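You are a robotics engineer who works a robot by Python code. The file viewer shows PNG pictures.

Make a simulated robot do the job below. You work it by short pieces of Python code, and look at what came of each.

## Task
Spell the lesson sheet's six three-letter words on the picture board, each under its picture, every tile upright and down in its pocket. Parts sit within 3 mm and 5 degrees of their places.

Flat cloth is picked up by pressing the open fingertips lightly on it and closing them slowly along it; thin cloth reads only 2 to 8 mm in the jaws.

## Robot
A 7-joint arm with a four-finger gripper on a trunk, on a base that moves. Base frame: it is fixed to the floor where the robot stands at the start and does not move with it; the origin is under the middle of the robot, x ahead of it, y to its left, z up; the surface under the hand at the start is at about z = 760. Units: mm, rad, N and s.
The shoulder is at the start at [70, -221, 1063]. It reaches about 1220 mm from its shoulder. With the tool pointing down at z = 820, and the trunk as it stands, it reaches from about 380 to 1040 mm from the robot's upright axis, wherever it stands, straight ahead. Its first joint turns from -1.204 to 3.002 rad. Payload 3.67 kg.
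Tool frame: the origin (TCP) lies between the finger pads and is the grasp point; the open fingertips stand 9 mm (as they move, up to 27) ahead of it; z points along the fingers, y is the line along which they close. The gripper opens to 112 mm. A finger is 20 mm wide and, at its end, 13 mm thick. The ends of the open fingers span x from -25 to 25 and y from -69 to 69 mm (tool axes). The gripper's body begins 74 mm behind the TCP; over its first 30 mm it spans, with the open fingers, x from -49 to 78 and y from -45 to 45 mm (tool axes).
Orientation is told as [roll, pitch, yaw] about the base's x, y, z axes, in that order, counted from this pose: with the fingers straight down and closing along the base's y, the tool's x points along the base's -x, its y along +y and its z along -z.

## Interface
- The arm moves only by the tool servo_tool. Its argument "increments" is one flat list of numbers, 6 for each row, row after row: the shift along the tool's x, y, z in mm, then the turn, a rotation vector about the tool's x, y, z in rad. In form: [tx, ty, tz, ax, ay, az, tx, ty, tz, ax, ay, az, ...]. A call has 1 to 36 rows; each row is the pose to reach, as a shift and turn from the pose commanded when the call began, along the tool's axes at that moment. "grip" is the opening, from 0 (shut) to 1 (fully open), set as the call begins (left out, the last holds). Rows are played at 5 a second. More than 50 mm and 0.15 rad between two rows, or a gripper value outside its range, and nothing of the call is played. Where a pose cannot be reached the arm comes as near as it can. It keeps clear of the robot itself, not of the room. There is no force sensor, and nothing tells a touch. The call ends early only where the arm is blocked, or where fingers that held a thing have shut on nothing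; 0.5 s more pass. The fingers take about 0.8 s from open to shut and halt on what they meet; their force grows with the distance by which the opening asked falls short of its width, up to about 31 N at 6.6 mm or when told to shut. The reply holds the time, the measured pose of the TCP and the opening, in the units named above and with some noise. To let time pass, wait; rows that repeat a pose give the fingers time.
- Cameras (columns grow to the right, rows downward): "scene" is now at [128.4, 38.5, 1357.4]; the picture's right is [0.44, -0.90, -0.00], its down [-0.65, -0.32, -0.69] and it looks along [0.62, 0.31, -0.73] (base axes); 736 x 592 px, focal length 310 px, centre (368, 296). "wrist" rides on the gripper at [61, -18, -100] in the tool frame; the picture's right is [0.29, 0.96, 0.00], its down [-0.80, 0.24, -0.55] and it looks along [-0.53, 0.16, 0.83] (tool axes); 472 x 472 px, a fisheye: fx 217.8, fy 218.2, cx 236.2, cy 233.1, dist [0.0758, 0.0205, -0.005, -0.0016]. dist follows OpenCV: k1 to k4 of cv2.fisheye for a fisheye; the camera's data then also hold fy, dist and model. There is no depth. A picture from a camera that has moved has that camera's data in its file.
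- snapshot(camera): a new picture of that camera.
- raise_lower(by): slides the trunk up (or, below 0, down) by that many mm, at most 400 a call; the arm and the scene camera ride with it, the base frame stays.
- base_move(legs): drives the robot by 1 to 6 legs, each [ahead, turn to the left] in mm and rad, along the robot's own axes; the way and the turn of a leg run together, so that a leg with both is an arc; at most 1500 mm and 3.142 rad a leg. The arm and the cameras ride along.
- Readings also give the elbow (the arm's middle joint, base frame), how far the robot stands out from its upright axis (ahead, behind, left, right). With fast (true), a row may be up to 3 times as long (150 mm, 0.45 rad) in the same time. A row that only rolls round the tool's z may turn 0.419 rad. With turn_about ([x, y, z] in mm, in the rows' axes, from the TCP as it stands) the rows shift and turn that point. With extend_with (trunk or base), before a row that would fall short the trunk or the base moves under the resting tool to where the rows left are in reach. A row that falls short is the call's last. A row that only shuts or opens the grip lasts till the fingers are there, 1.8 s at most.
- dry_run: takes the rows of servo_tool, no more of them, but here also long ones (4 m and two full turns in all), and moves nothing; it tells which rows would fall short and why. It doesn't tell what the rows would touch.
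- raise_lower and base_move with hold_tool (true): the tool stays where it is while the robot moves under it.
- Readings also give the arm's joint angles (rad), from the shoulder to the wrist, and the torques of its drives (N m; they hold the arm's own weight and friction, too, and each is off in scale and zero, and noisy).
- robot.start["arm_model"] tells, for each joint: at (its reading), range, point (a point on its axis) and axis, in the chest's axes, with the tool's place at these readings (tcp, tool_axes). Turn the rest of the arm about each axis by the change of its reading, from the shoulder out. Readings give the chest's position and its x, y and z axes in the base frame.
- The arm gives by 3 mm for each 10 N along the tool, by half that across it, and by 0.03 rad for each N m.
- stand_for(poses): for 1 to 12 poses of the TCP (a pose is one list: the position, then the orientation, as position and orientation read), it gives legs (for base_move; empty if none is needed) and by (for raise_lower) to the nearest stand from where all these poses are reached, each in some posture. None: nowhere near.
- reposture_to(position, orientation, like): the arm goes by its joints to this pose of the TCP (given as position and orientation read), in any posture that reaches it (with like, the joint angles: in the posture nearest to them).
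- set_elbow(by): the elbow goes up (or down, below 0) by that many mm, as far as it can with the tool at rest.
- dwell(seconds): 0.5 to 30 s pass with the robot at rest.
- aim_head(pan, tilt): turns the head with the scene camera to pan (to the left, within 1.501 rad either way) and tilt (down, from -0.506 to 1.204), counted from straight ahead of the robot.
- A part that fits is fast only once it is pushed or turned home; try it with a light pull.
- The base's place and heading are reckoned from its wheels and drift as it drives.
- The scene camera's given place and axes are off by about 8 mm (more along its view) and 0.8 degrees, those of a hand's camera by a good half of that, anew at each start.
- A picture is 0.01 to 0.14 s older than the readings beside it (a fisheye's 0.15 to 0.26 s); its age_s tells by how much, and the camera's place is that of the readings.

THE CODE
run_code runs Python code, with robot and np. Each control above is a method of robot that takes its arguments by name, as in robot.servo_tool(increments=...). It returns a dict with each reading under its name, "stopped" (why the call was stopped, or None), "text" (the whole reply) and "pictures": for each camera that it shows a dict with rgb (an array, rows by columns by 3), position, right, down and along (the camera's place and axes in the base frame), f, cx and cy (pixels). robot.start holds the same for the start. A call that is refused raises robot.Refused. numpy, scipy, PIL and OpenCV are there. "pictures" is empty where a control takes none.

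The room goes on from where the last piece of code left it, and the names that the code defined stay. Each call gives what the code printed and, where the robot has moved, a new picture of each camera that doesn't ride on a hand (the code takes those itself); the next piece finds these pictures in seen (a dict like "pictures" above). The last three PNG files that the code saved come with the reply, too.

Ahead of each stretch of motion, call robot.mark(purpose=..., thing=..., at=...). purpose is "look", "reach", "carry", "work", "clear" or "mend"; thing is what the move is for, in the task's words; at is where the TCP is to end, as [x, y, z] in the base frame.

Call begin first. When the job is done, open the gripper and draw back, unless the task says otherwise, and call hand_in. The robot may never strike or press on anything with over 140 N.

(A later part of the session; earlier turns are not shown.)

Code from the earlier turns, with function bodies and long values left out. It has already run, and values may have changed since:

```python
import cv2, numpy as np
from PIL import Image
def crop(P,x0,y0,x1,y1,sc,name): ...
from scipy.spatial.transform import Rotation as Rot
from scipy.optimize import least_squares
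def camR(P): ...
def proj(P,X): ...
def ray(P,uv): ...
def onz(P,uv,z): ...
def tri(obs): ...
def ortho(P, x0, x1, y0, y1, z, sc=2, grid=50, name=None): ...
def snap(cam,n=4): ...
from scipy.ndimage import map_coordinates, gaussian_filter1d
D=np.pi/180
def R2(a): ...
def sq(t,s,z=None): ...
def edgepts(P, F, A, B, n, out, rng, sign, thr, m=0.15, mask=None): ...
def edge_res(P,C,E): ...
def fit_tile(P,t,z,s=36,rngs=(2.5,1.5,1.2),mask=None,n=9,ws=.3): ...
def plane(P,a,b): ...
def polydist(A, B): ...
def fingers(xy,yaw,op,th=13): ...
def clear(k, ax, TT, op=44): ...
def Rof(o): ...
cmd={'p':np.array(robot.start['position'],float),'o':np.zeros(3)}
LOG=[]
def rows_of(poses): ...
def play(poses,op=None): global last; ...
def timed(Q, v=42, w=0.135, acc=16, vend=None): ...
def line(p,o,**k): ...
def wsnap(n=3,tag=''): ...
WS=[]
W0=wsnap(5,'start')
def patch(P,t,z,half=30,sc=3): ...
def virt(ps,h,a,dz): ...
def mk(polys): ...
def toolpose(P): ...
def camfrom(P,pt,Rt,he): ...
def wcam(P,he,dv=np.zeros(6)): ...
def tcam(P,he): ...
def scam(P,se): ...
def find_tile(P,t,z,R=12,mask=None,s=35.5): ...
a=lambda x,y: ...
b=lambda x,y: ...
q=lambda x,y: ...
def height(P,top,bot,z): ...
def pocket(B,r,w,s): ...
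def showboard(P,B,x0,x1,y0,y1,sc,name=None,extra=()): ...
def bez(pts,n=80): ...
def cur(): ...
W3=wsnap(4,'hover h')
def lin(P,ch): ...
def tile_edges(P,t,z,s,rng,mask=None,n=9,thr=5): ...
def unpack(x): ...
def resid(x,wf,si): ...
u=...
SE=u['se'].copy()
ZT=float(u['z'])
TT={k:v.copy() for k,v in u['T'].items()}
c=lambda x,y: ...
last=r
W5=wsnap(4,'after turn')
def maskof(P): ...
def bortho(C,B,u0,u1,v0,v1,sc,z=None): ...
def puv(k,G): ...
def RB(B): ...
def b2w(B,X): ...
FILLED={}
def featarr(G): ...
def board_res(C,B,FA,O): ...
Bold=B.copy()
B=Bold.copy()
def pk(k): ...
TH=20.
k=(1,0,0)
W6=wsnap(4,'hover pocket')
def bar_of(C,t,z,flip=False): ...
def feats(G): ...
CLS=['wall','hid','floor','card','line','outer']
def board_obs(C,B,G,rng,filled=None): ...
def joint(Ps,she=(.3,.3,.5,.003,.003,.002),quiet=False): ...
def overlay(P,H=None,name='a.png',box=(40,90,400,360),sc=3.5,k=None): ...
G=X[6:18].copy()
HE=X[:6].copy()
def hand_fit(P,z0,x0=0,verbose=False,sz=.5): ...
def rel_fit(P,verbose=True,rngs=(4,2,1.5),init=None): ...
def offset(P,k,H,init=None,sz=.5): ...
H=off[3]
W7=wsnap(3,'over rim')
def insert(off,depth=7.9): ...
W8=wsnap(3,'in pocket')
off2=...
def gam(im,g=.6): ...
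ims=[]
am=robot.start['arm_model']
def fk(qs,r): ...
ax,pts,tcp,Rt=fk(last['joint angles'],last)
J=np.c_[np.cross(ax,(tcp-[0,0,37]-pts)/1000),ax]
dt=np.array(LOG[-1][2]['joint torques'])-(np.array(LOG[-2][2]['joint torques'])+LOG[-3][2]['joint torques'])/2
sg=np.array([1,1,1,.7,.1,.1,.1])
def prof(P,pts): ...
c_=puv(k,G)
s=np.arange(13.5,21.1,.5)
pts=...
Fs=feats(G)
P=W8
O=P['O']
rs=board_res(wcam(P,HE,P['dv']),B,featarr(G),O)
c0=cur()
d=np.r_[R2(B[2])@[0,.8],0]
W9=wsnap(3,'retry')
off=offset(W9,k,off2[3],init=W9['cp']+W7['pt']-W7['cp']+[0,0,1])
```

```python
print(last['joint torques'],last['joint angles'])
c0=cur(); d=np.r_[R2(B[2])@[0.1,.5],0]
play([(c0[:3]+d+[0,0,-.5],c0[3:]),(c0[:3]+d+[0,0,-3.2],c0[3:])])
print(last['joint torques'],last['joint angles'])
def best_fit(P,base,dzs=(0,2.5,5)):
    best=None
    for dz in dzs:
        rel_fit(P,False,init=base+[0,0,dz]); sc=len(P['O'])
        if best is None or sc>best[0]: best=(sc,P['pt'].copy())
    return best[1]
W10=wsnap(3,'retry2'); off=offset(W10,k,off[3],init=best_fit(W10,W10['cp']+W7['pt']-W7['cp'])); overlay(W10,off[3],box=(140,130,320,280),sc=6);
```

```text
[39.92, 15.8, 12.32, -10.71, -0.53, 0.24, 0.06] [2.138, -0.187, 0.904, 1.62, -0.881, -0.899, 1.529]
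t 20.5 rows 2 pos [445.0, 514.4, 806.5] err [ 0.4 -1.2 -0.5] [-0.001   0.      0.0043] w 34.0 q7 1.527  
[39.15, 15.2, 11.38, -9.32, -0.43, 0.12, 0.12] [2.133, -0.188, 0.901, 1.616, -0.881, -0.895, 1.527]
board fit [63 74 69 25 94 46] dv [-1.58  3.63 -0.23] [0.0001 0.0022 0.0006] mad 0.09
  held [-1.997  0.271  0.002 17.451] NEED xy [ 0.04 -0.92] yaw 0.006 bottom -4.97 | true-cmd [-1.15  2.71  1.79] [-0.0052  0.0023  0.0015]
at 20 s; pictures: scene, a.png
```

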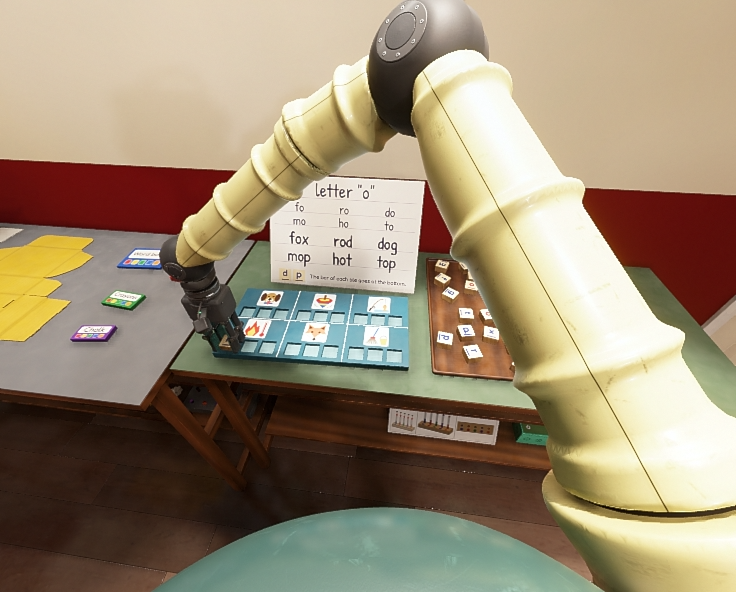

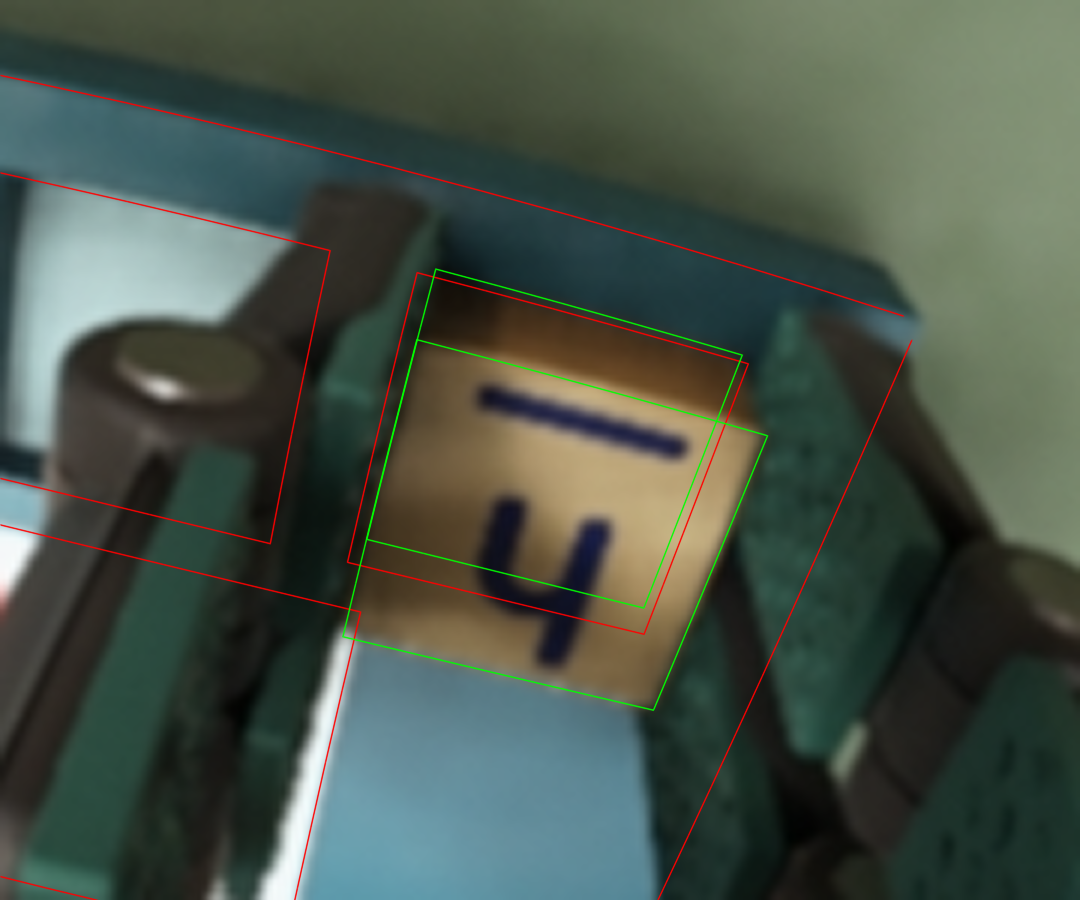

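```python
c0=cur(); d=np.r_[R2(B[2])@[0.1,-.2],0]
robot.mark(purpose='carry',thing='tile h',at=[float(v) for v in c0[:3]+d-[0,0,3.2]])
play([(c0[:3]+d+[0,0,-3.2],c0[3:])])
W11=wsnap(3,'down'); off=offset(W11,k,off[3],init=W11['cp']+W10['pt']-W10['cp'])
robot.mark(purpose='clear',thing='tile h',at=[float(v) for v in cmd['p']+[0,0,30]])
play([(cmd['p'],cmd['o'])],op=43)
FILLED[k]='h'
W12=wsnap(3,'released'); W12['filled']=list(FILLED); rel_fit(W12,init=W11['pt']); C=wcam(W12,HE,W12['dv'])
for z in(11,12,13):
    p,cn,r=fit_tile(C,pk(k),B[3]+z,34,rngs=(3,2,1.5),n=15,ws=.01); print(z,(R2(-B[2])@(p[:2]-pk(k)[:2])).round(2),round((p[2]-B[2])/D,2),p[3].round(2),cn,r)
crop(gam(W12['rgb'],.7),140,130,320,280,6,'a.png')
# tray in the new frame: the same rigid shift as the board
Bn=B.copy()
def fitB(Cs,B0):
    Bx=B0.copy(); FA=featarr(G)
    for rng in(2.5,1.5):
        Os=[board_obs(C,Bx,G,rng) for C in Cs]
        o=least_squares(lambda x:np.concatenate([board_res(C,np.r_[x,B0[4:]],FA,O) for C,O in zip(Cs,Os)])/.3,Bx[:4],loss='soft_l1',x_scale='jac'); Bx[:4]=o.x
    print(o.x,np.median(abs(o.fun))*.3,[len(O) for O in Os]); return Bx
B0=Bold.copy(); B0[:2]+=R2(B0[2])@[-.3,-.7]; B0[3]=776.3; B0[2]=14.2*D
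Bo=fitB([wcam(WS[i],HE,u['dv'][i]) for i in(0,1)],B0)
TN={kk:np.r_[B[:2]+R2(B[2]-Bo[2])@(t[:2]-Bo[:2]),t[2]+B[2]-Bo[2]] for kk,t in TT.items() if kk!='h'}
S2=snap('scene',3); Sc=scam(S2,SE)
for kk in('p1','r','p2','t1','g','f','m'):
    t,_=find_tile(Sc,TN[kk],ZT); p,cn,r=fit_tile(Sc,t,ZT,34.5); print(kk,TN[kk][:2].round(1),(p[:2]-TN[kk][:2]).round(1))
```

```text
t 20.9 rows 1 pos [445.1, 514.4, 806.2] err [ 0.4 -1.   2.4] [-0.001   0.002   0.0023] w 34.0 q7 1.527  
board fit [55 72 69 13 94 48] dv [-1.55  3.5  -1.16] [0.     0.0029 0.    ] mad 0.09
  held [-2.201  0.323  0.001 17.718] NEED xy [-0.29 -0.9 ] yaw 0.0058 bottom -6.48 | true-cmd [-1.11  2.75  3.75] [-0.005   0.0034  0.0007]
t 21.4 rows 1 pos [444.5, 515.2, 807.7] err [-0.2 -0.2  3.9] [0.001  0.     0.0003] w 42.3 q7 1.527  
board fit [46 64 64 15 88 47] dv [-2.11  3.45 -1.04] [-0.0016  0.0036 -0.0009] mad 0.08
11 [1.58 1.01] -0.86 34.05 [ 0  7 15 15] 0.26306441385328233
12 [1.02 0.85] -0.86 33.75 [ 0  7 15 15] 0.26301693430224937
13 [0.46 0.69] -0.86 33.45 [ 0  7 15 15] 0.26301187181234575
[554.4959679  340.83139868   0.25915849 775.16448065] 0.31252911752090135 [453, 359]
p1 [633.9  44.8] [2.4 0.5]
r [616.  -21.5] [2.3 0.3]
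p2 [674.3   0.5] [2.3 0.3]
t1 [733.9   8. ] [2.3 0.6]
g [797.5  57.4] [2.1 0.5]
f [853.4  89.9] [2.4 0.5]
m [919.3 102.1] [1.9 0.7]
at 21 s; pictures: scene, a.png
```

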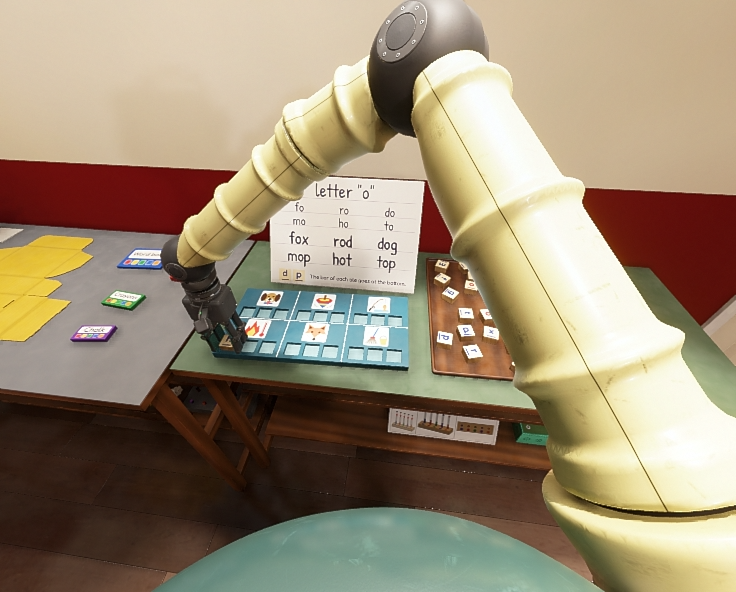

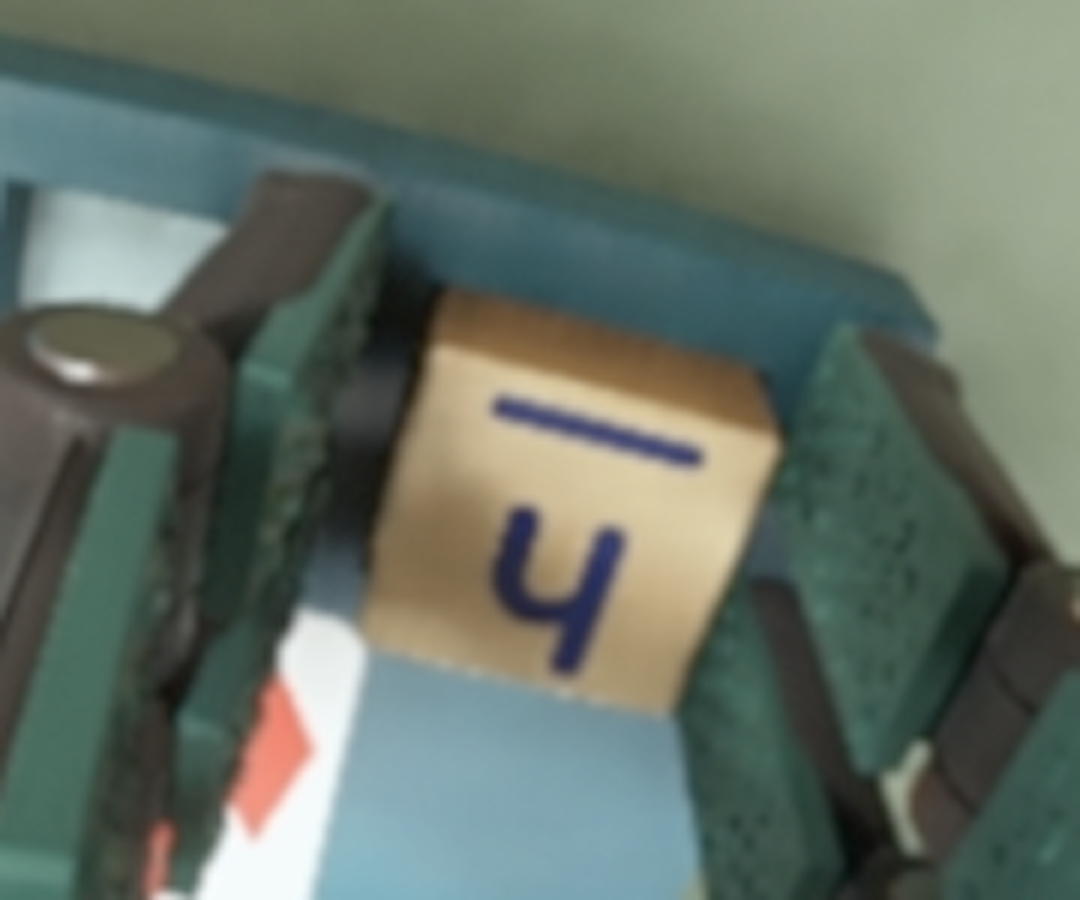

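```python
for P in(W6,W7,W8,W9,W10,W11,W12): print(P['tag'],P['cp'].round(1),'vis',(P['pt']-P['cp']).round(2),'cam',(toolpose(P)[0]-P['cp']).round(1),'read',(P['tp']-P['cp']).round(1),'h',(P['pt'][2]-B[3]).round(2),Rot.from_matrix(P['Rt']@Rof(P['co']).T).as_rotvec().round(4))
for l in LOG[-7:]: print(l[2]['joint angles'],l[2]['joint torques'],(fk(l[2]['joint angles'],l[2])[2]-l[0]).round(1),l[2]['chest position'])
print(last['text'])
crop(gam(np.hstack([P['rgb'][140:270,160:310] for P in(W11,W12)]),.6),0,0,300,130,5,'a.png')
crop(S2,190,310,260,370,14,'b.png')
```

```text
hover pocket [443.2 517.8 818.9] vis [-1.27  2.54  0.31] cam [ 0.2 -2.2 -0.6] read [-0.7 -0.5  0.3] h 42.9 [0.0031 0.0031 0.0031]
over rim [444.9 514.6 815.4] vis [-1.13  2.9   0.57] cam [ 0.4 -1.4 -0.7] read [-0.4 -0.6 -0.2] h 39.66 [0.0026 0.0031 0.0061]
in pocket [444.8 514.3 805.4] vis [-1.49  2.96  7.68] cam [-0.3 -0.1  3.3] read [1.2 0.5 3.8] h 36.78 [-0.0015 -0.0008  0.0019]
retry [444.6 515.1 810.2] vis [-1.02  2.2   1.86] cam [ 0.6 -1.8  0.6] read [-1.4  0.4 -0.2] h 35.76 [-0.0042  0.0003  0.0017]
retry2 [444.6 515.6 807. ] vis [-1.15  2.71  1.79] cam [ 0.4 -0.9  2. ] read [ 0.4 -1.2 -0.5] h 32.49 [-0.0052  0.0023  0.0015]
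down [444.7 515.4 803.8] vis [-1.11  2.75  3.75] cam [ 0.4 -0.8  4.9] read [ 0.4 -1.   2.4] h 31.25 [-0.005   0.0034  0.0007]
released [444.7 515.4 803.8] vis [-0.48  1.28  2.53] cam [ 1.6 -2.2  3.6] read [-0.2 -0.2  3.9] h 30.03 [-0.0034  0.0049  0.001 ]
[2.143, -0.183, 0.913, 1.618, -0.876, -0.901, 1.518] [39.2, 15.61, 12.89, -9.92, -0.3, 0.4, -0.03] [-0.4 -0.6 -0.9] [1.2, -0.3, 1061.6]
[2.143, -0.183, 0.906, 1.621, -0.874, -0.899, 1.524] [40.05, 15.68, 12.07, -9.21, -0.39, 0.31, -0.11] [-0.1 -0.5 -0.4] [1.4, -0.4, 1061.7]
[2.136, -0.188, 0.897, 1.62, -0.874, -0.89, 1.522] [36.8, 14.21, 8.46, -7.69, -0.51, -0.3, 0.08] [ 0.1 -0.5  1.6] [1.3, 0.0, 1061.6]
[2.138, -0.187, 0.904, 1.62, -0.881, -0.899, 1.529] [39.92, 15.8, 12.32, -10.71, -0.53, 0.24, 0.06] [-1.3 -1.9  0.4] [0.4, -1.2, 1061.5]
[2.133, -0.188, 0.901, 1.616, -0.881, -0.895, 1.527] [39.15, 15.2, 11.38, -9.32, -0.43, 0.12, 0.12] [-0.5 -1.4  1. ] [-0.0, -1.3, 1061.6]
[2.131, -0.19, 0.899, 1.614, -0.88, -0.895, 1.527] [35.7, 12.46, 8.92, -7.89, -0.51, 0.45, 0.16] [0.7 0.2 4.9] [1.1, -0.2, 1063.6]
[2.133, -0.188, 0.899, 1.618, -0.881, -0.89, 1.527] [36.29, 12.7, 10.18, -7.69, -0.46, 0.67, -0.02] [ 0.6 -0.3  5.1] [1.1, -0.1, 1063.4]
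clock: 21.4
position: [444.5, 515.2, 807.7]
orientation: [0.001, 0.0, 0.263]
width: 42.3
joint angles: [2.133, -0.188, 0.899, 1.618, -0.881, -0.89, 1.527]
joint torques: [36.29, 12.7, 10.18, -7.69, -0.46, 0.67, -0.02]
elbow: [502.9, 130.8, 1311.7]
joints allow a turn about the tool's z of: [1.047, -4.712]
trunk travel left (down, up): [-511.0, 329.0]
robot x, y, heading: [-2.9, 0.3, 0.441]
stands out: [676.0, 280.0, 338.0, 300.0]
chest position: [1.1, -0.1, 1063.4]
chest axes: [[0.9047, 0.4261, 0.0004], [-0.4261, 0.9047, 0.0002], [-0.0002, -0.0004, 1.0]]
head pan, tilt: [-0.082, 0.752]
at 21 s; pictures: a.png, b.png
```

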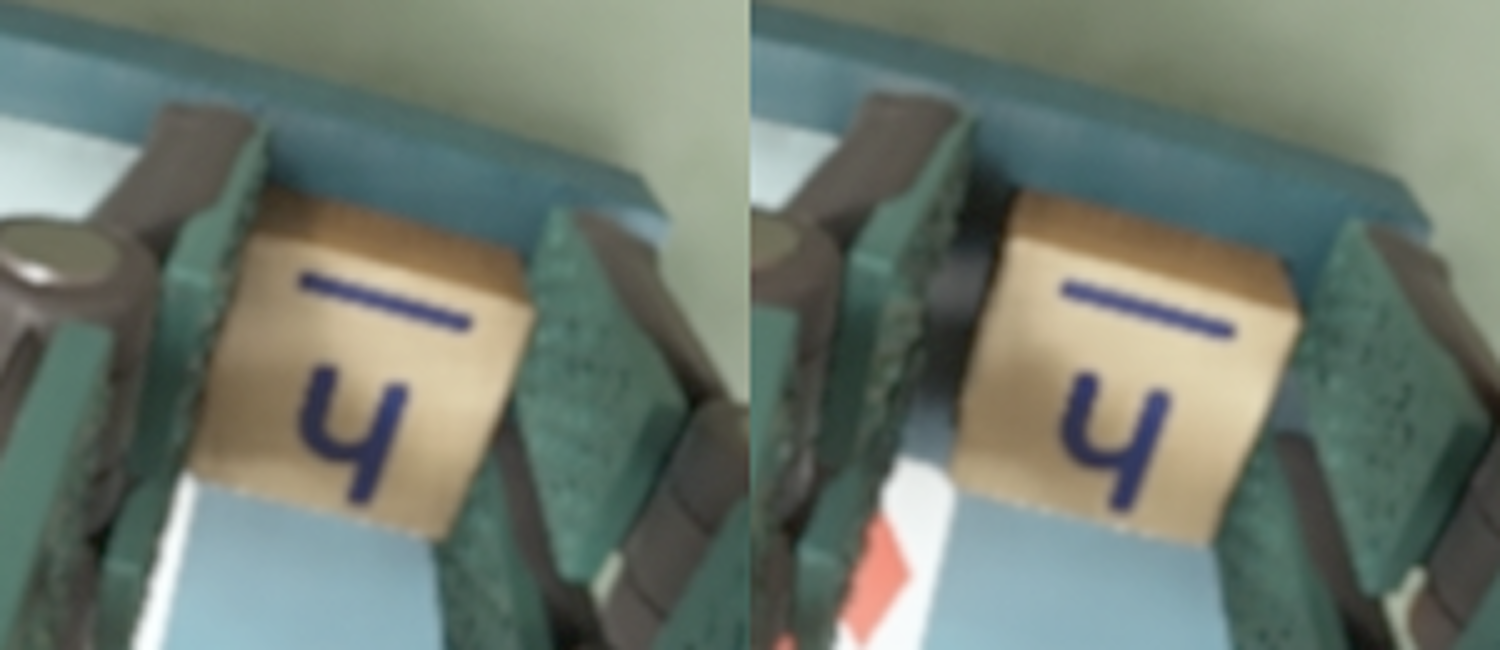

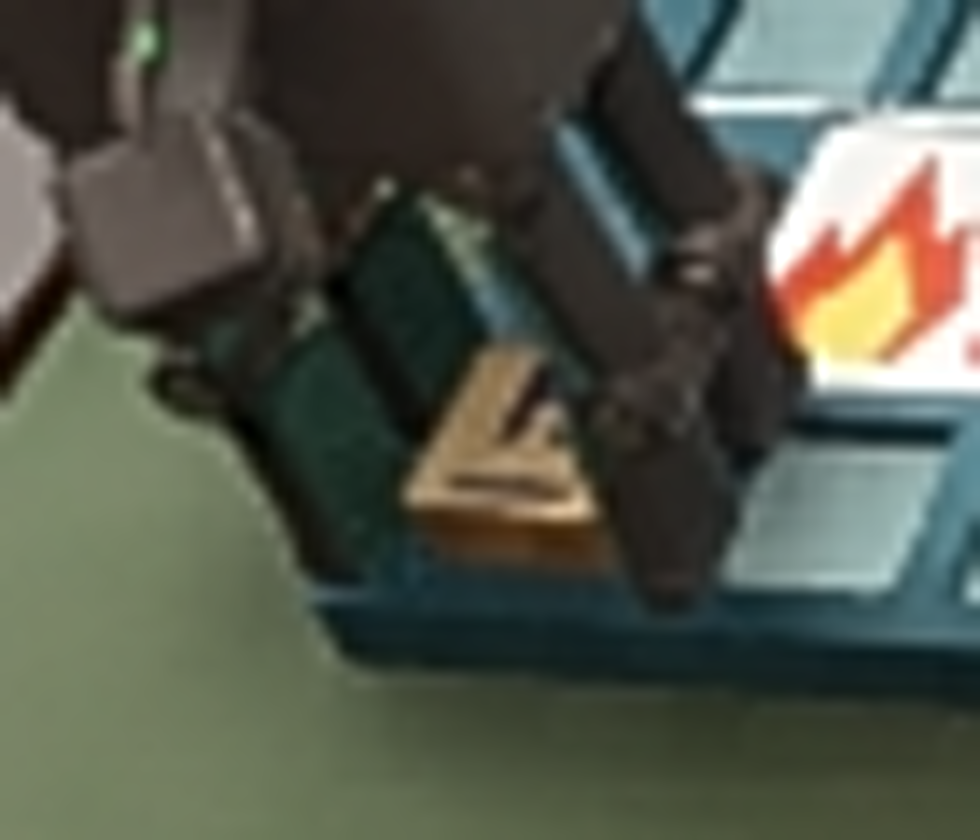

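```python
Q=tcam(W0,HE)
def onx(Q,uv,x): d=ray(Q,np.array(uv,float)); return Q['position']+d*((x-Q['position'][0])/d[...,0])[...,None]
print(onx(Q,[(9.5+x/6,129.5+y/6) for x,y in[(755,160),(715,143),(660,138),(597,143),(575,175)]],25).round(1))
print(onx(Q,[(279.5+x/6,189.5+y/6) for x,y in[(348,141),(385,147),(420,165),(465,198),(480,235)]],25).round(1))
print(onx(Q,[a(x,y) for x,y in[(228,153),(170,130),(75,130),(790,316),(840,328),(920,372)]],25).round(1))
cc=lambda x,y:np.array([140+x/6-.5,130+y/6-.5])
C=wcam(W12,HE,W12['dv'])
for z in(10,12,14): print(z,height(C,cc(428,342),cc(443,289),B[3]+z)[1:],height(C,cc(782,437),cc(757,371),B[3]+z)[1:])
crop(gam(W0['rgb'],.6),95,145,145,185,14,'a.png'); crop(gam(W5['rgb'],.7),175,150,305,215,10,'b.png')
```

```text
[[ 25.  -55.7   8.4]
 [ 25.  -60.2  10.4]
 [ 25.  -64.5   8.7]
 [ 25.  -68.    4.4]
 [ 25.  -65.7  -3.3]]
[[25.  55.   7.6]
 [25.  60.5  9.3]
 [25.  64.   7.7]
 [25.  67.   3.1]
 [25.  64.2 -4.6]]
[[ 25.  -24.   25.9]
 [ 25.  -29.1  28.1]
 [ 25.  -35.6  21.9]
 [ 25.   24.2  25.5]
 [ 25.   29.2  26.6]
 [ 25.   35.4  21.6]]
10 (array([15.1]), array([-0.3, -0.1])) (array([16.8]), array([ 0.4, -0.1]))
12 (array([14.9]), array([-0.3, -0.1])) (array([16.5]), array([ 0.4, -0.1]))
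14 (array([14.6]), array([-0.3, -0.1])) (array([16.2]), array([ 0.4, -0.1]))
at 21 s; pictures: a.png, b.png
```

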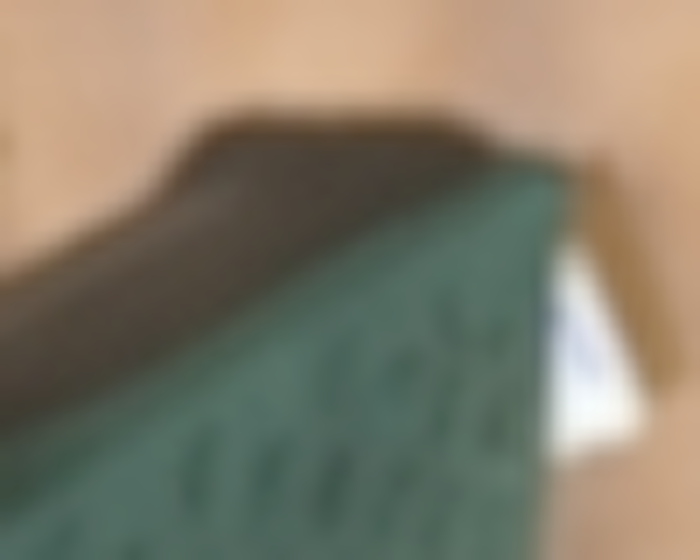

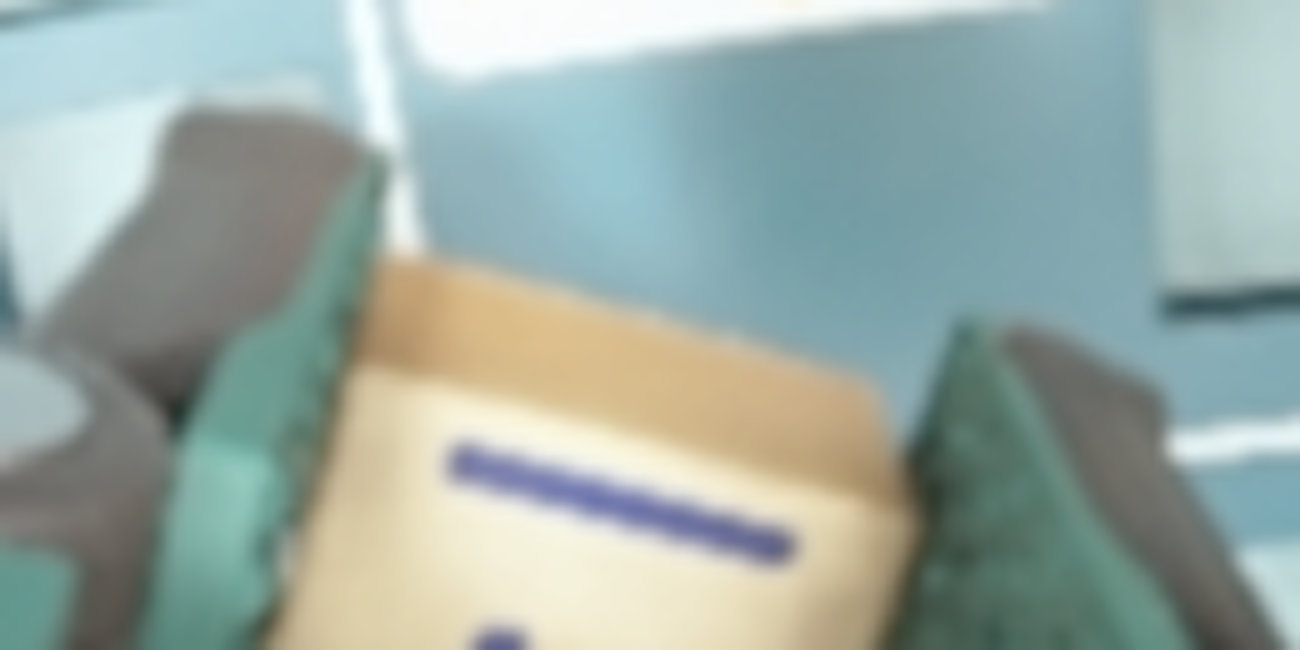

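```python
def rounded(pts,rad,n=25):
    pts=[np.array(p,float) for p in pts]; out=[pts[0]]
    def seg(a,b): return list(a+(b-a)*np.linspace(0,1,n)[1:,None])
    for i in range(1,len(pts)-1):
        a,b,c=pts[i-1],pts[i],pts[i+1]; ri,ro=rad[i-1]
        ri=min(ri,np.linalg.norm(b-out[-1])); ro=min(ro,np.linalg.norm(c-b)*(1 if i==len(pts)-2 else .7))
        p0=b+(a-b)/np.linalg.norm(a-b)*ri; p1=b+(c-b)/np.linalg.norm(c-b)*ro
        out+=seg(out[-1],p0); out+=list(bez([p0,b,p1],n)[1:])
    out+=seg(out[-1],pts[-1]); return np.array(out)
SH0=np.array([787.,158]); SHA=13.5*D
def room(p,yaw):
    # clearance of camera and body to the sheet's stand and to the wall
    def dsheet(xy,z):
        l=R2(-SHA)@(xy-SH0); du=max(0,(min(z,1040)-760)*.28-l[0]); dv=max(0,-l[1],l[1]-425); return np.hypot(du,dv)
    def dwall(xy): return (np.array([1040,0])-xy)@[np.cos(SHA),np.sin(SHA)]
    cam=p[:2]+(Rof([0,0,yaw])@[72,-21,0])[:2]
    return min(dsheet(cam,p[2]+90)-28,dsheet(p[:2],p[2]+60)-62),min(dwall(cam)-28,dwall(p[:2])-62)
def travel(p,yaw,via=None,zc=868,ys=(0,1),v=45):
    a=cmd['p']; p=np.array(p,float); pts=[a,np.r_[a[:2],zc]]+([np.r_[via,zc]] if via is not None else [])+[np.r_[p[:2],zc],p]
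    rad=[(zc-a[2]-20,50)]+([(150,170)] if via is not None else [])+[(50,zc-p[2]-14)]
    Pp=rounded(pts,rad); s=np.r_[0,np.cumsum(np.linalg.norm(np.diff(Pp[:,:2],axis=0),axis=1))]; s=np.clip((s/s[-1]-ys[0])/(ys[1]-ys[0]),0,1)
    Q=np.c_[Pp,cmd['o'][0]*(1-s),cmd['o'][1]*(1-s),cmd['o'][2]+(yaw-cmd['o'][2])*s]
    W=timed(Q,v=v,w=.145,acc=14); rm=np.min([room(p_,o_[2]) for p_,o_ in W],0)
    dr=robot.dry_run(increments=rows_of(W))['text'] if len(W)<=36 else 'too long'
    print('path rows',len(W),'room sheet/wall',rm.round(0),dr[:160])
    assert rm.min()>12 and dr.startswith('every row')
    return W
TOFF=np.zeros(3)  # commanded minus map, at the tray
GZ=20.3
def reach(name,n,via=None,ys=(0,1),op=43):
    global job
    t=TN[name]; yaw=t[2]+n*np.pi/2; job={'name':name,'n':n}
    W=travel(np.r_[t[:2]+TOFF[:2],ZT+39+TOFF[2]],yaw,via,ys=ys,zc=862)
    robot.mark(purpose='reach',thing='tile '+name[0],at=[float(t[0]+TOFF[0]),float(t[1]+TOFF[1]),float(ZT+GZ+TOFF[2])])
    play(W,op=None if abs(last['width']-op)<2 else op); see_tile()
def see_tile():
    name=job['name']; P=wsnap(3,'hover '+name); job['P']=P; m=maskof(P)
    pt0=P['cp']-TOFF; Rt0=Rof(P['co']); cam=lambda x:camfrom(P,pt0+x[:3],Rot.from_rotvec(x[3:6]).as_matrix()@Rt0,HE)
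    x=np.zeros(6); t,_=find_tile(cam(x),TN[name],ZT,R=7,s=33.6); x[:2]=TN[name][:2]-t[:2]
    near=[kk for kk in TN if np.linalg.norm(TN[kk][:2]-cam(x)['position'][:2])<170 and (np.r_[TN[kk][:2],ZT]-cam(x)['position'])@cam(x)['along']>40]
    for rng in(4,2.5,1.5):
        Es={kk:tile_edges(cam(x),TN[kk],ZT,33.3,rng,m,n=11,thr=3) for kk in near}
        f=lambda x:np.r_[np.concatenate([(edge_res(cam(x),sq(TN[kk],33.3,ZT),E)-.14)/.5 for kk,E in Es.items()]),x[:2]/5,x[2]/1,x[3:]/.003]
        o=least_squares(f,x,loss='soft_l1',x_scale='jac'); x=o.x
    C=cam(x); p,cn,r=fit_tile(C,TN[name],ZT,33.5,rngs=(3,2,1.5),mask=m,n=15); pt=pt0+x[:3]; Rt=Rot.from_rotvec(x[3:6]).as_matrix()@Rt0
    rel=Rt.T@(np.r_[p[:2],ZT]-pt); dy=(p[2]-(P['co'][2]+x[5])+np.pi/4)%(np.pi/2)-np.pi/4
    job.update(rel=rel,dy=dy,toff=P['cp']-pt,C=C); P['pt']=pt;P['Rt']=Rt
    cl=sorted([(round(float(min(polydist(f_,sq(TN[j],33.8)) for f_ in fingers(p[:2],p[2]+job['n']*np.pi/2,P['w']))),1),j) for j in TN if j!=name])[:2]
    print('tile',name,'in tool',rel.round(2),'dyaw',round(dy,4),'size',p[3].round(2),cn,'rms',round(r,2),'moved',(p[:2]-TN[name][:2]).round(1),'| cmd-true',job['toff'].round(2),x[3:].round(4),'edges',sum(map(len,Es.values())),'finger room',cl)
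    im=cv2.resize(gam(P['rgb'][60:330,80:400],.8),None,fx=3,fy=3,interpolation=cv2.INTER_CUBIC)
    for kk in near: cv2.polylines(im,[np.round(((proj(C,sq(p if kk==name else TN[kk],33.5,ZT))-[80,60]+.5)*3-.5)).astype(np.int32)],True,(0,255,0),1)
    Image.fromarray(im).save('a.png')
TOFF[:2]=[1,0]
reach('t1',0)
S=snap('scene',3); crop(S,205,280,415,375,6,'b.png')
```

```text
path rows 18 room sheet/wall [102. 233.] every row is in reach
t 25.4 rows 18 pos [734.1, 6.9, 825.2] err [-0.8 -1.1  1.6] [ 0.005   0.     -0.0008] w 41.2 q7 2.271  
tile t1 in tool [ 2.57 -1.14 40.57] dyaw -0.0008 size 33.36 [15  0 15 15] rms 0.2 moved [-0.2  0.1] | cmd-true [-0.45  2.22 -1.57] [ 0.003  -0.0008 -0.0032] edges 310 finger room [(5.9, 'p2'), (11.9, 'o3')]
at 25 s; pictures: scene, a.png, b.png
```

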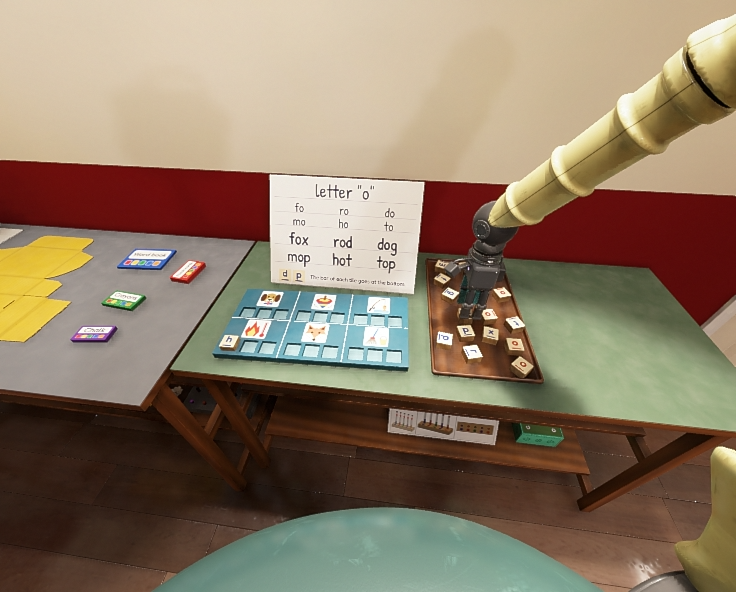

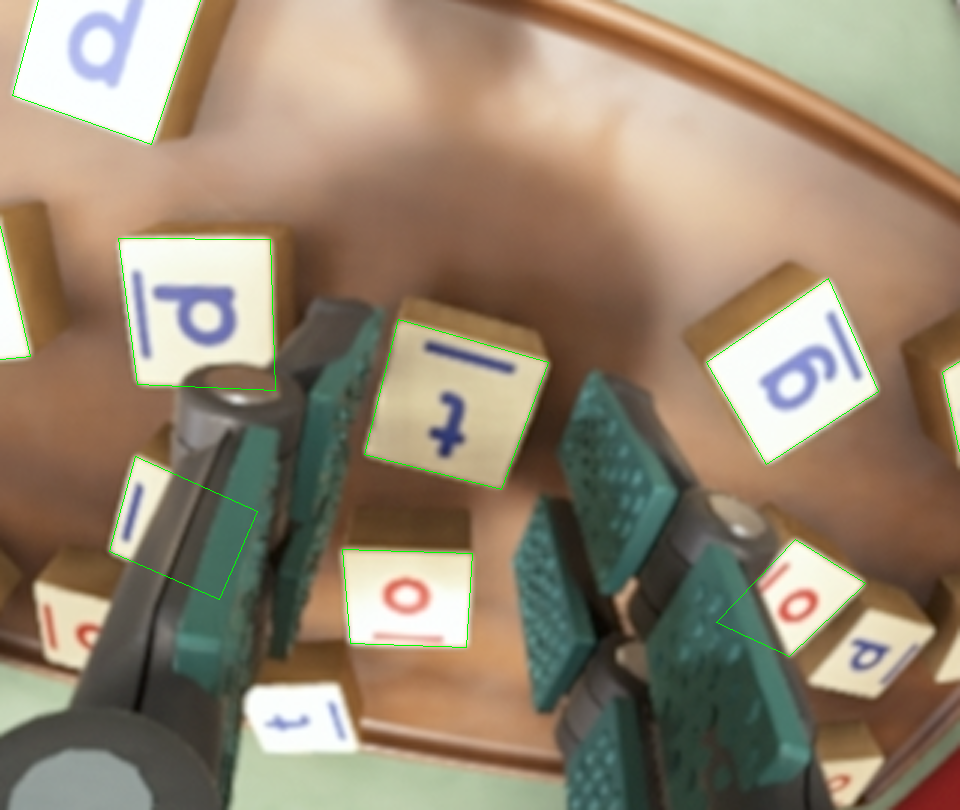

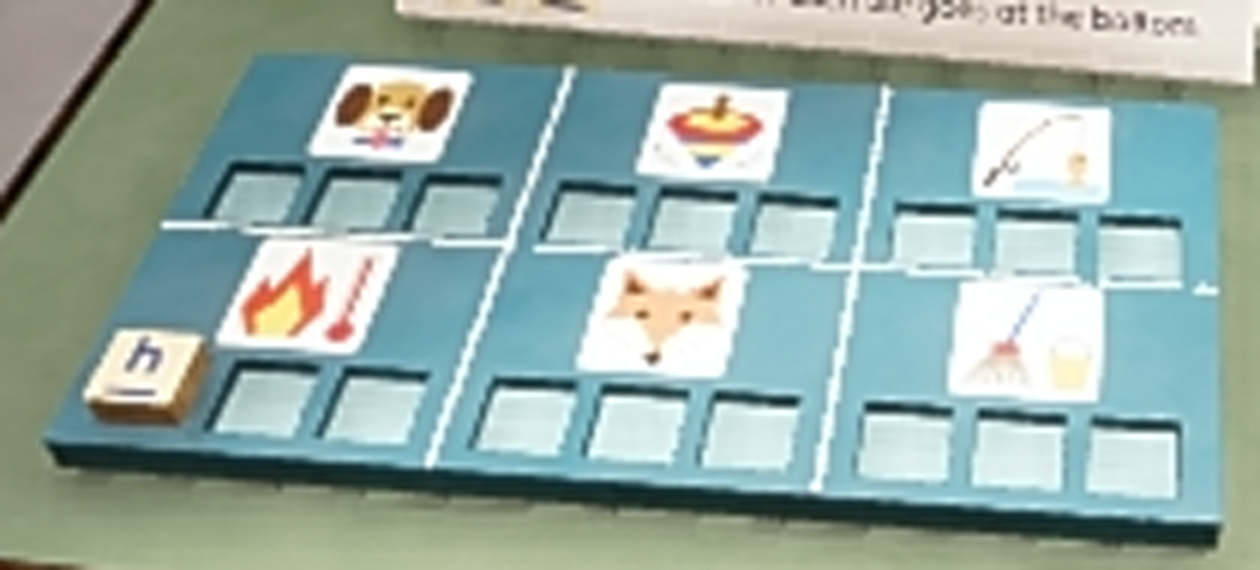

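```python
def grab():
    global TOFF
    c0=cur(); rel=job['rel']; d=Rof(c0[3:])@np.r_[rel[0]+.8,rel[1]-.2,0]; dz=rel[2]-GZ; e=c0+np.r_[d,0,0,job['dy']]
    assert np.linalg.norm(d)<9 and 14<dz<26 and abs(job['dy'])<.08
    play([(c0[:3]+d*f_-[0,0,dz*g_],c0[3:]+(e-c0)[3:]*f_) for f_,g_ in((.7,.12),(1,.45),(1,.83),(1,1))])
    play([(cmd['p'],cmd['o'])],op=28.5)
    P=wsnap(3,'grip'); job['H']=hand_fit(P,GZ,-.8); job['Pg']=P; print('in hand',job['H'].round(3)); assert 32.5<last['width']<35.5
    TN.pop(job['name']); TOFF=.5*TOFF+.5*job['toff']
BIAS=np.array([.25,-.45]); BO=[(pk((1,0,0)),np.array([-1.15,2.7,1.8]))]
def boff(t,yaw):
    w=np.array([np.exp(-np.sum((t[:2]-a_[:2])**2)/250**2-(yaw-a_[2])**2/.8**2)+1e-4 for a_,_ in BO]); return (w[:,None]*np.array([b_ for _,b_ in BO])).sum(0)/w.sum()
def look(tag,base,dzs=(0,)):
    P=wsnap(3,tag); P['filled']=list(FILLED); k=job['k']
    if len(dzs)>1: base=best_fit(P,base,dzs)
    pt,Rt=rel_fit(P,init=base,rngs=(6,4,2,1.5) if tag=='hover' else (3.5,2,1.5)); t=pk(k)
    if tag=='hover': job['H']=hand_fit(P,job['H'][3],job['H'][0],True); H=job['H']
    else: H=job['H']; print('  slip',(hand_fit(P,H[3],H[0])-H).round(2))
    bot=pt+Rt@np.r_[H[:2]+BIAS,H[3]+TH]; ax=Rt@np.r_[np.cos(H[2]),np.sin(H[2]),0]; dy=(t[2]-np.arctan2(ax[1],ax[0])+np.pi/4)%(np.pi/2)-np.pi/4
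    job.update(need=t[:2]-bot[:2],dy=dy,h=bot[2]-B[3],P=P,o=pt-P['cp'])
    print('  held',H.round(3),'NEED uv',(R2(-B[2])@job['need']).round(2),'yaw',round(dy,4),'BOTTOM',round(job['h'],2),'| true-cmd',job['o'].round(2),Rot.from_matrix(Rt@Rof(P['co']).T).as_rotvec().round(4))
    P2=dict(P);P2['rgb']=gam(P['rgb'],.8); overlay(P2,H,box=(60,60,420,350),sc=2.8)
def carry(k,via=None,ys=(0,1)):
    job['k']=k; t=pk(k); H=job['H']; yaw=t[2]+job['n']*np.pi/2; bo=boff(t,yaw)
    tgt=np.r_[t[:2]-(Rof([0,0,yaw])@np.r_[H[:2]+BIAS,0])[:2],B[3]+H[3]+TH+4]-bo
    W=travel(tgt,yaw,via,ys=ys,zc=868)
    robot.mark(purpose='carry',thing='tile '+job['name'][0],at=[float(v) for v in tgt-[0,0,11.5]])
    play(W); look('hover',cmd['p']+bo); BO.append((np.r_[t[:2],yaw],job['o'].copy()))
grab(); carry((1,0,2))
```

```text
t 26.6 rows 4 pos [733.0, 10.1, 805.3] err [ 0.2 -0.8  2. ] [0.005 0.    0.002] w 41.2 q7 2.278  
t 27.3 rows 1 pos [733.0, 10.4, 804.8] err [ 0.2 -0.5  1.5] [0.005 0.    0.002] w 34.5 q7 2.279  
in hand [-1.26   0.301 -0.001 20.289]
path rows 16 room sheet/wall [108. 234.] every row is in reach
t 31.1 rows 16 pos [467.4, 430.2, 818.8] err [-1.5  0.7  0. ] [0.     0.001  0.0057] w 33.9 q7 1.525  
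board fit [84 87 89 60 66 83] dv [-1.79  2.2   0.29] [0.0016 0.0002 0.0003] mad 0.08
[(21, 0.08, 0.34), (21, 0.13, 0.12), (21, -0.19, 0.13), (21, 0.07, 0.11)]
  held [-1.314  0.168 -0.003 20.18 ] NEED uv [0.16 1.39] yaw -0.0069 BOTTOM 0.99 | true-cmd [-0.92  1.36 -1.32] [0.0017 0.0026 0.0044]
at 31 s; pictures: scene, a.png
```

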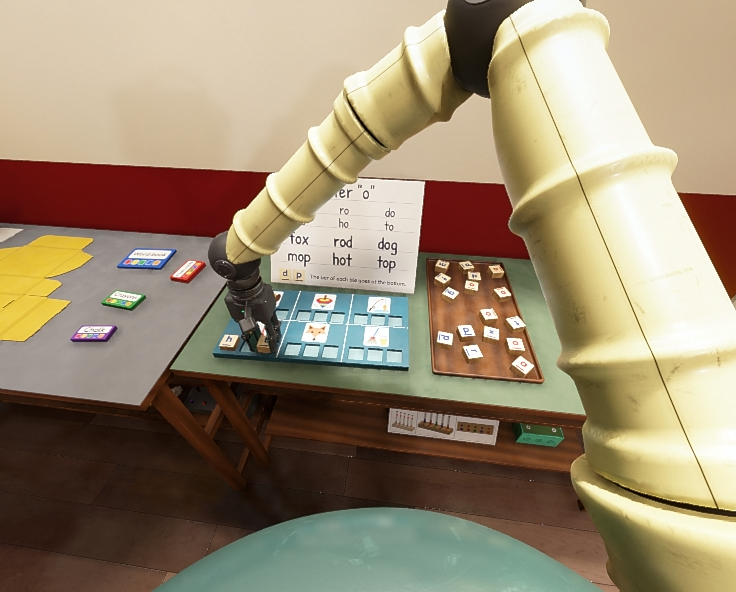

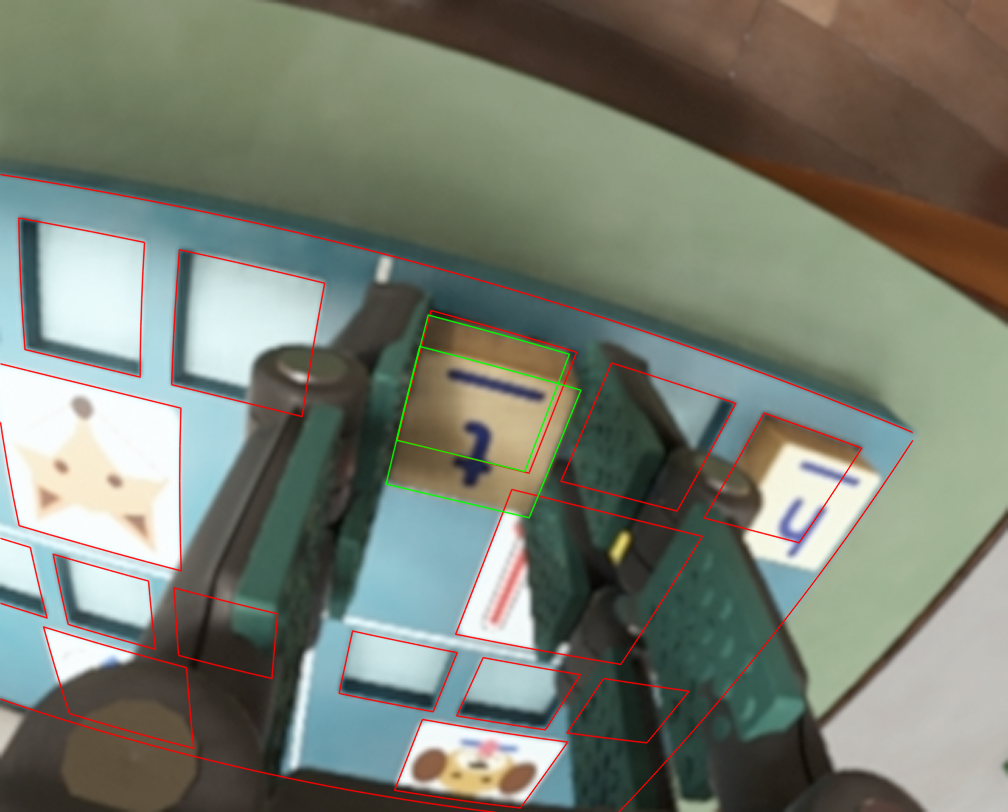

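```python
def seated(P,ks=None):
    C=wcam(P,HE,P['dv'])
    for k in ks or P['filled']:
        t=pk(k); d=np.r_[t[:2],B[3]+12]-C['position']
        if d@C['along']<30 or np.hypot(*d[:2])>1.6*abs(d[2]): continue
        p,cn,r=fit_tile(C,t,B[3]+12,33.6,rngs=(4,2,1.5),n=13,mask=maskof(P))
        if (cn>=6).sum()>=3: print('   seated',FILLED[k],k,'uv',(R2(-B[2])@(p[:2]-t[:2])).round(2),'yaw',round((p[2]-B[2])/D,1),'size',p[3].round(1),cn,'view slope',(R2(-B[2])@d[:2]/-d[2]).round(2))
seated(job['P'])
def enter(depth=2.3):
    c0=cur(); assert np.linalg.norm(job['need'])<7 and abs(job['dy'])<.05 and job['P']['mad']<.2
    e=c0+np.r_[job['need'],0,0,0,job['dy']*.7]; h=job['h']; z1=min(h,1.6)
    play([(e[:3]-[0,0,z],e[3:]) for z in((h-z1)*.8,h-min(z1,.8),h+depth)])
    look('enter',cmd['p']+job['o']+[0,0,1]); return job['h']<-1.3
def seat(depth=7.3):
    c0=cur(); e=c0+np.r_[np.clip(job['need'],-1,1)*.5,-(job['h']+depth),0,0,0]
    play([((c0*.4+e*.6)[:3],e[3:]),(e[:3],e[3:])])
    look('down',cmd['p']+job['o'],(0,2.5,5)); return job['h']<-6
def release():
    robot.mark(purpose='clear',thing='tile '+job['name'][0],at=[float(v) for v in cmd['p']])
    play([(cmd['p'],cmd['o'])],op=44); FILLED[job['k']]=job['name'][0]; print('RELEASED',job['name'],job['k'])
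if enter() and seat(): release()
print(last['joint torques'],last['chest position'])
```

```text
seated h (1, 0, 0) uv [1.23 1.79] yaw -0.3 size 34.3 [ 9  4 13 13] view slope [0.5  0.87]
t 32.1 rows 3 pos [468.4, 429.9, 816.7] err [-0.3 -1.   1.2] [0.003  0.001  0.0025] w 33.9 q7 1.536  
board fit [78 81 89 60 42 80] dv [-0.83  1.49  0.59] [ 0.0026 -0.0021 -0.0007] mad 0.08
  slip [ 0.02  0.   -0.   -0.07]
  held [-1.314  0.168 -0.003 20.18 ] NEED uv [-0.25  0.42] yaw 0.0031 BOTTOM -0.22 | true-cmd [-0.6   1.02  0.77] [ 0.0021  0.0018 -0.0008]
[38.99, 13.71, 12.15, -8.97, -0.22, 0.33, -0.03] [1.2, 0.0, 1063.1]
at 32 s; pictures: scene, a.png
```

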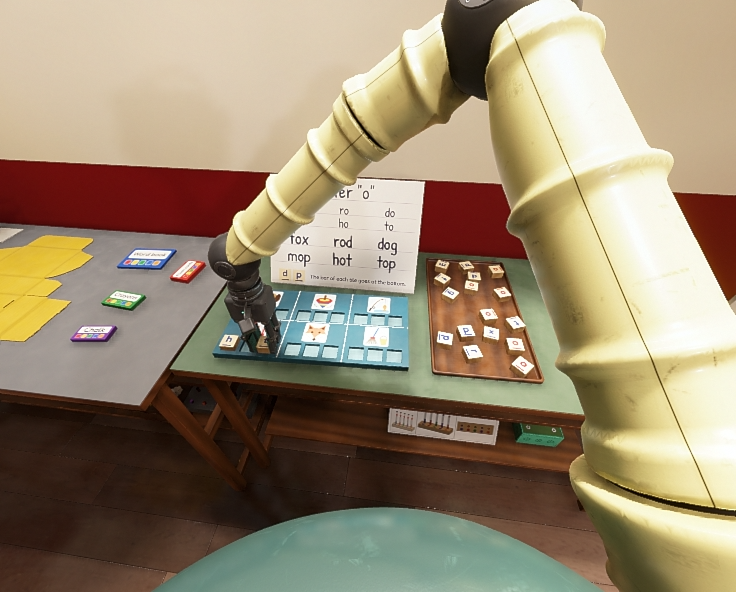

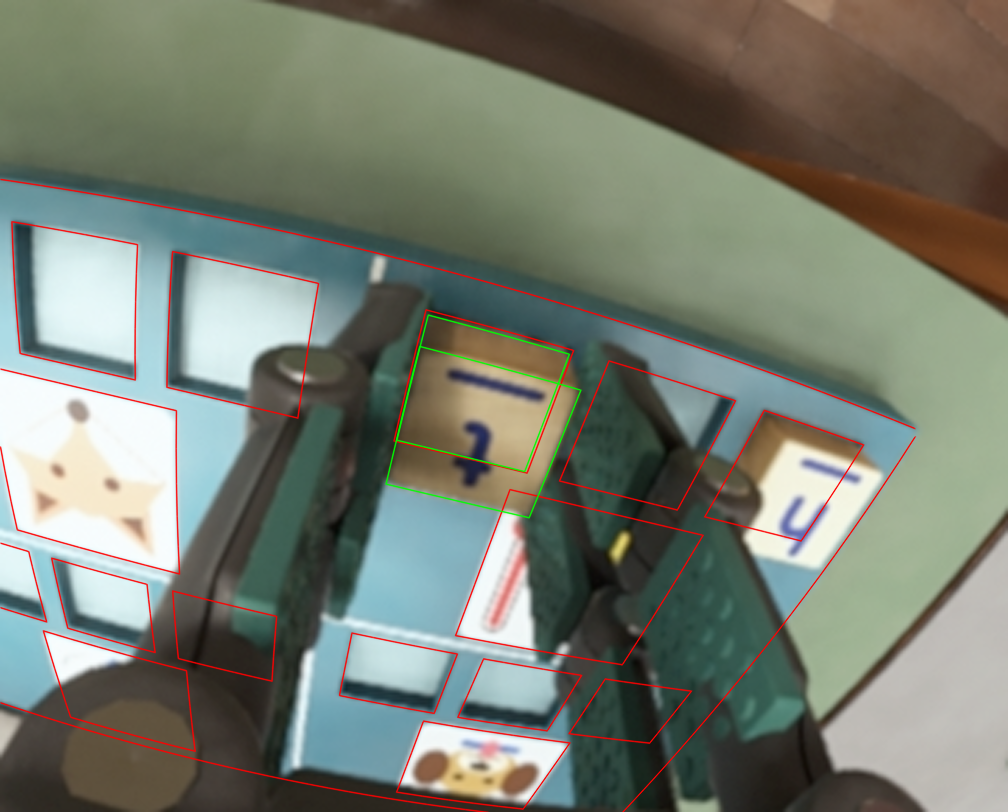

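```python
for l in LOG[-6:]: print(l[2]['joint angles'],l[2]['joint torques'],(fk(l[2]['joint angles'],l[2])[2]-l[0]).round(1),l[2]['chest position'],l[2]['trunk travel left (down, up)'])
def gapview(Ps,name='b.png'):
    im=np.vstack([np.clip(P['rgb'][160:205,200:285].astype(float)*1.8,0,255).astype(np.uint8) for P in Ps]); crop(im,0,0,85,45*len(Ps),11,name)
gapview(WS[-2:])
# wall height from profiles in the picture
P=WS[-2]; C=wcam(P,HE,P['dv'])
for kk,ed in(((1,1,0),(0,-1)),((1,1,1),(0,-1)),((0,0,2),(1,0)),((1,1,1),(1,0))):
    ed=np.array(ed,float); zs=np.arange(4,-13,-1.)
    pts=np.array([[np.r_[puv(kk,G)+ed*17.7+ed[::-1]*s_,z] for z in zs] for s_ in np.arange(-8,8)]); uv=proj(C,b2w(B,pts))
    print(kk,ed,map_coordinates(P['rgb'][...,2].astype(float),[uv[...,1],uv[...,0]],order=3).mean(0).round(0))
print(zs)
```

```text
[2.133, -0.188, 0.899, 1.618, -0.881, -0.89, 1.527] [36.29, 12.7, 10.18, -7.69, -0.46, 0.67, -0.02] [ 0.6 -0.3  5.1] [1.1, -0.1, 1063.4] [-511.0, 329.0]
[2.485, 0.421, 0.134, 1.998, -0.766, -0.621, 2.271] [35.39, -7.98, 7.82, -8.19, -0.31, 0.39, 0.03] [ 2.5 -0.6  1.5] [1.8, 0.4, 1064.7] [-511.0, 329.0]
[2.452, 0.401, 0.127, 1.998, -0.77, -0.581, 2.278] [36.19, -6.78, 7.49, -9.29, -0.29, 0.43, -0.03] [ 3.  -0.4  1.9] [1.9, 0.4, 1064.7] [-511.0, 329.0]
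[2.452, 0.401, 0.127, 2.0, -0.77, -0.579, 2.279] [34.93, -5.89, 7.3, -8.63, -0.29, 0.33, 0.01] [ 1.9 -0.1  1.6] [1.8, 0.5, 1064.7] [-511.0, 329.0]
[2.206, -0.056, 0.853, 1.812, -0.922, -0.82, 1.525] [38.35, 13.1, 12.41, -8.8, -0.11, 0.33, 0.06] [ 0.4 -0.4  0.3] [1.1, -0.1, 1062.9] [-511.0, 329.0]
[2.201, -0.059, 0.852, 1.808, -0.922, -0.819, 1.536] [38.99, 13.71, 12.15, -8.97, -0.22, 0.33, -0.03] [ 0.4 -0.5  0.9] [1.2, 0.0, 1063.1] [-511.0, 329.0]
(1, 1, 0) [ 0. -1.] [216. 212. 200. 176. 140. 105.  81.  71.  69.  69.  76.  94. 122. 150. 174. 189. 198.]
(1, 1, 1) [ 0. -1.] [216. 216. 215. 203. 164. 110.  75.  68.  68.  65.  64.  79. 119. 166. 199. 214. 224.]
(0, 0, 2) [1. 0.] [161. 161. 162. 157. 136. 100.  66.  50.  48.  46.  50.  75. 121. 167. 197. 208. 210.]
(1, 1, 1) [1. 0.] [229. 229. 226. 212. 180. 138. 106.  93.  91.  89.  94. 117. 155. 196. 226. 239. 242.]
[  4.   3.   2.   1.   0.  -1.  -2.  -3.  -4.  -5.  -6.  -7.  -8.  -9. -10. -11. -12.]
at 32 s; pictures: b.png
```

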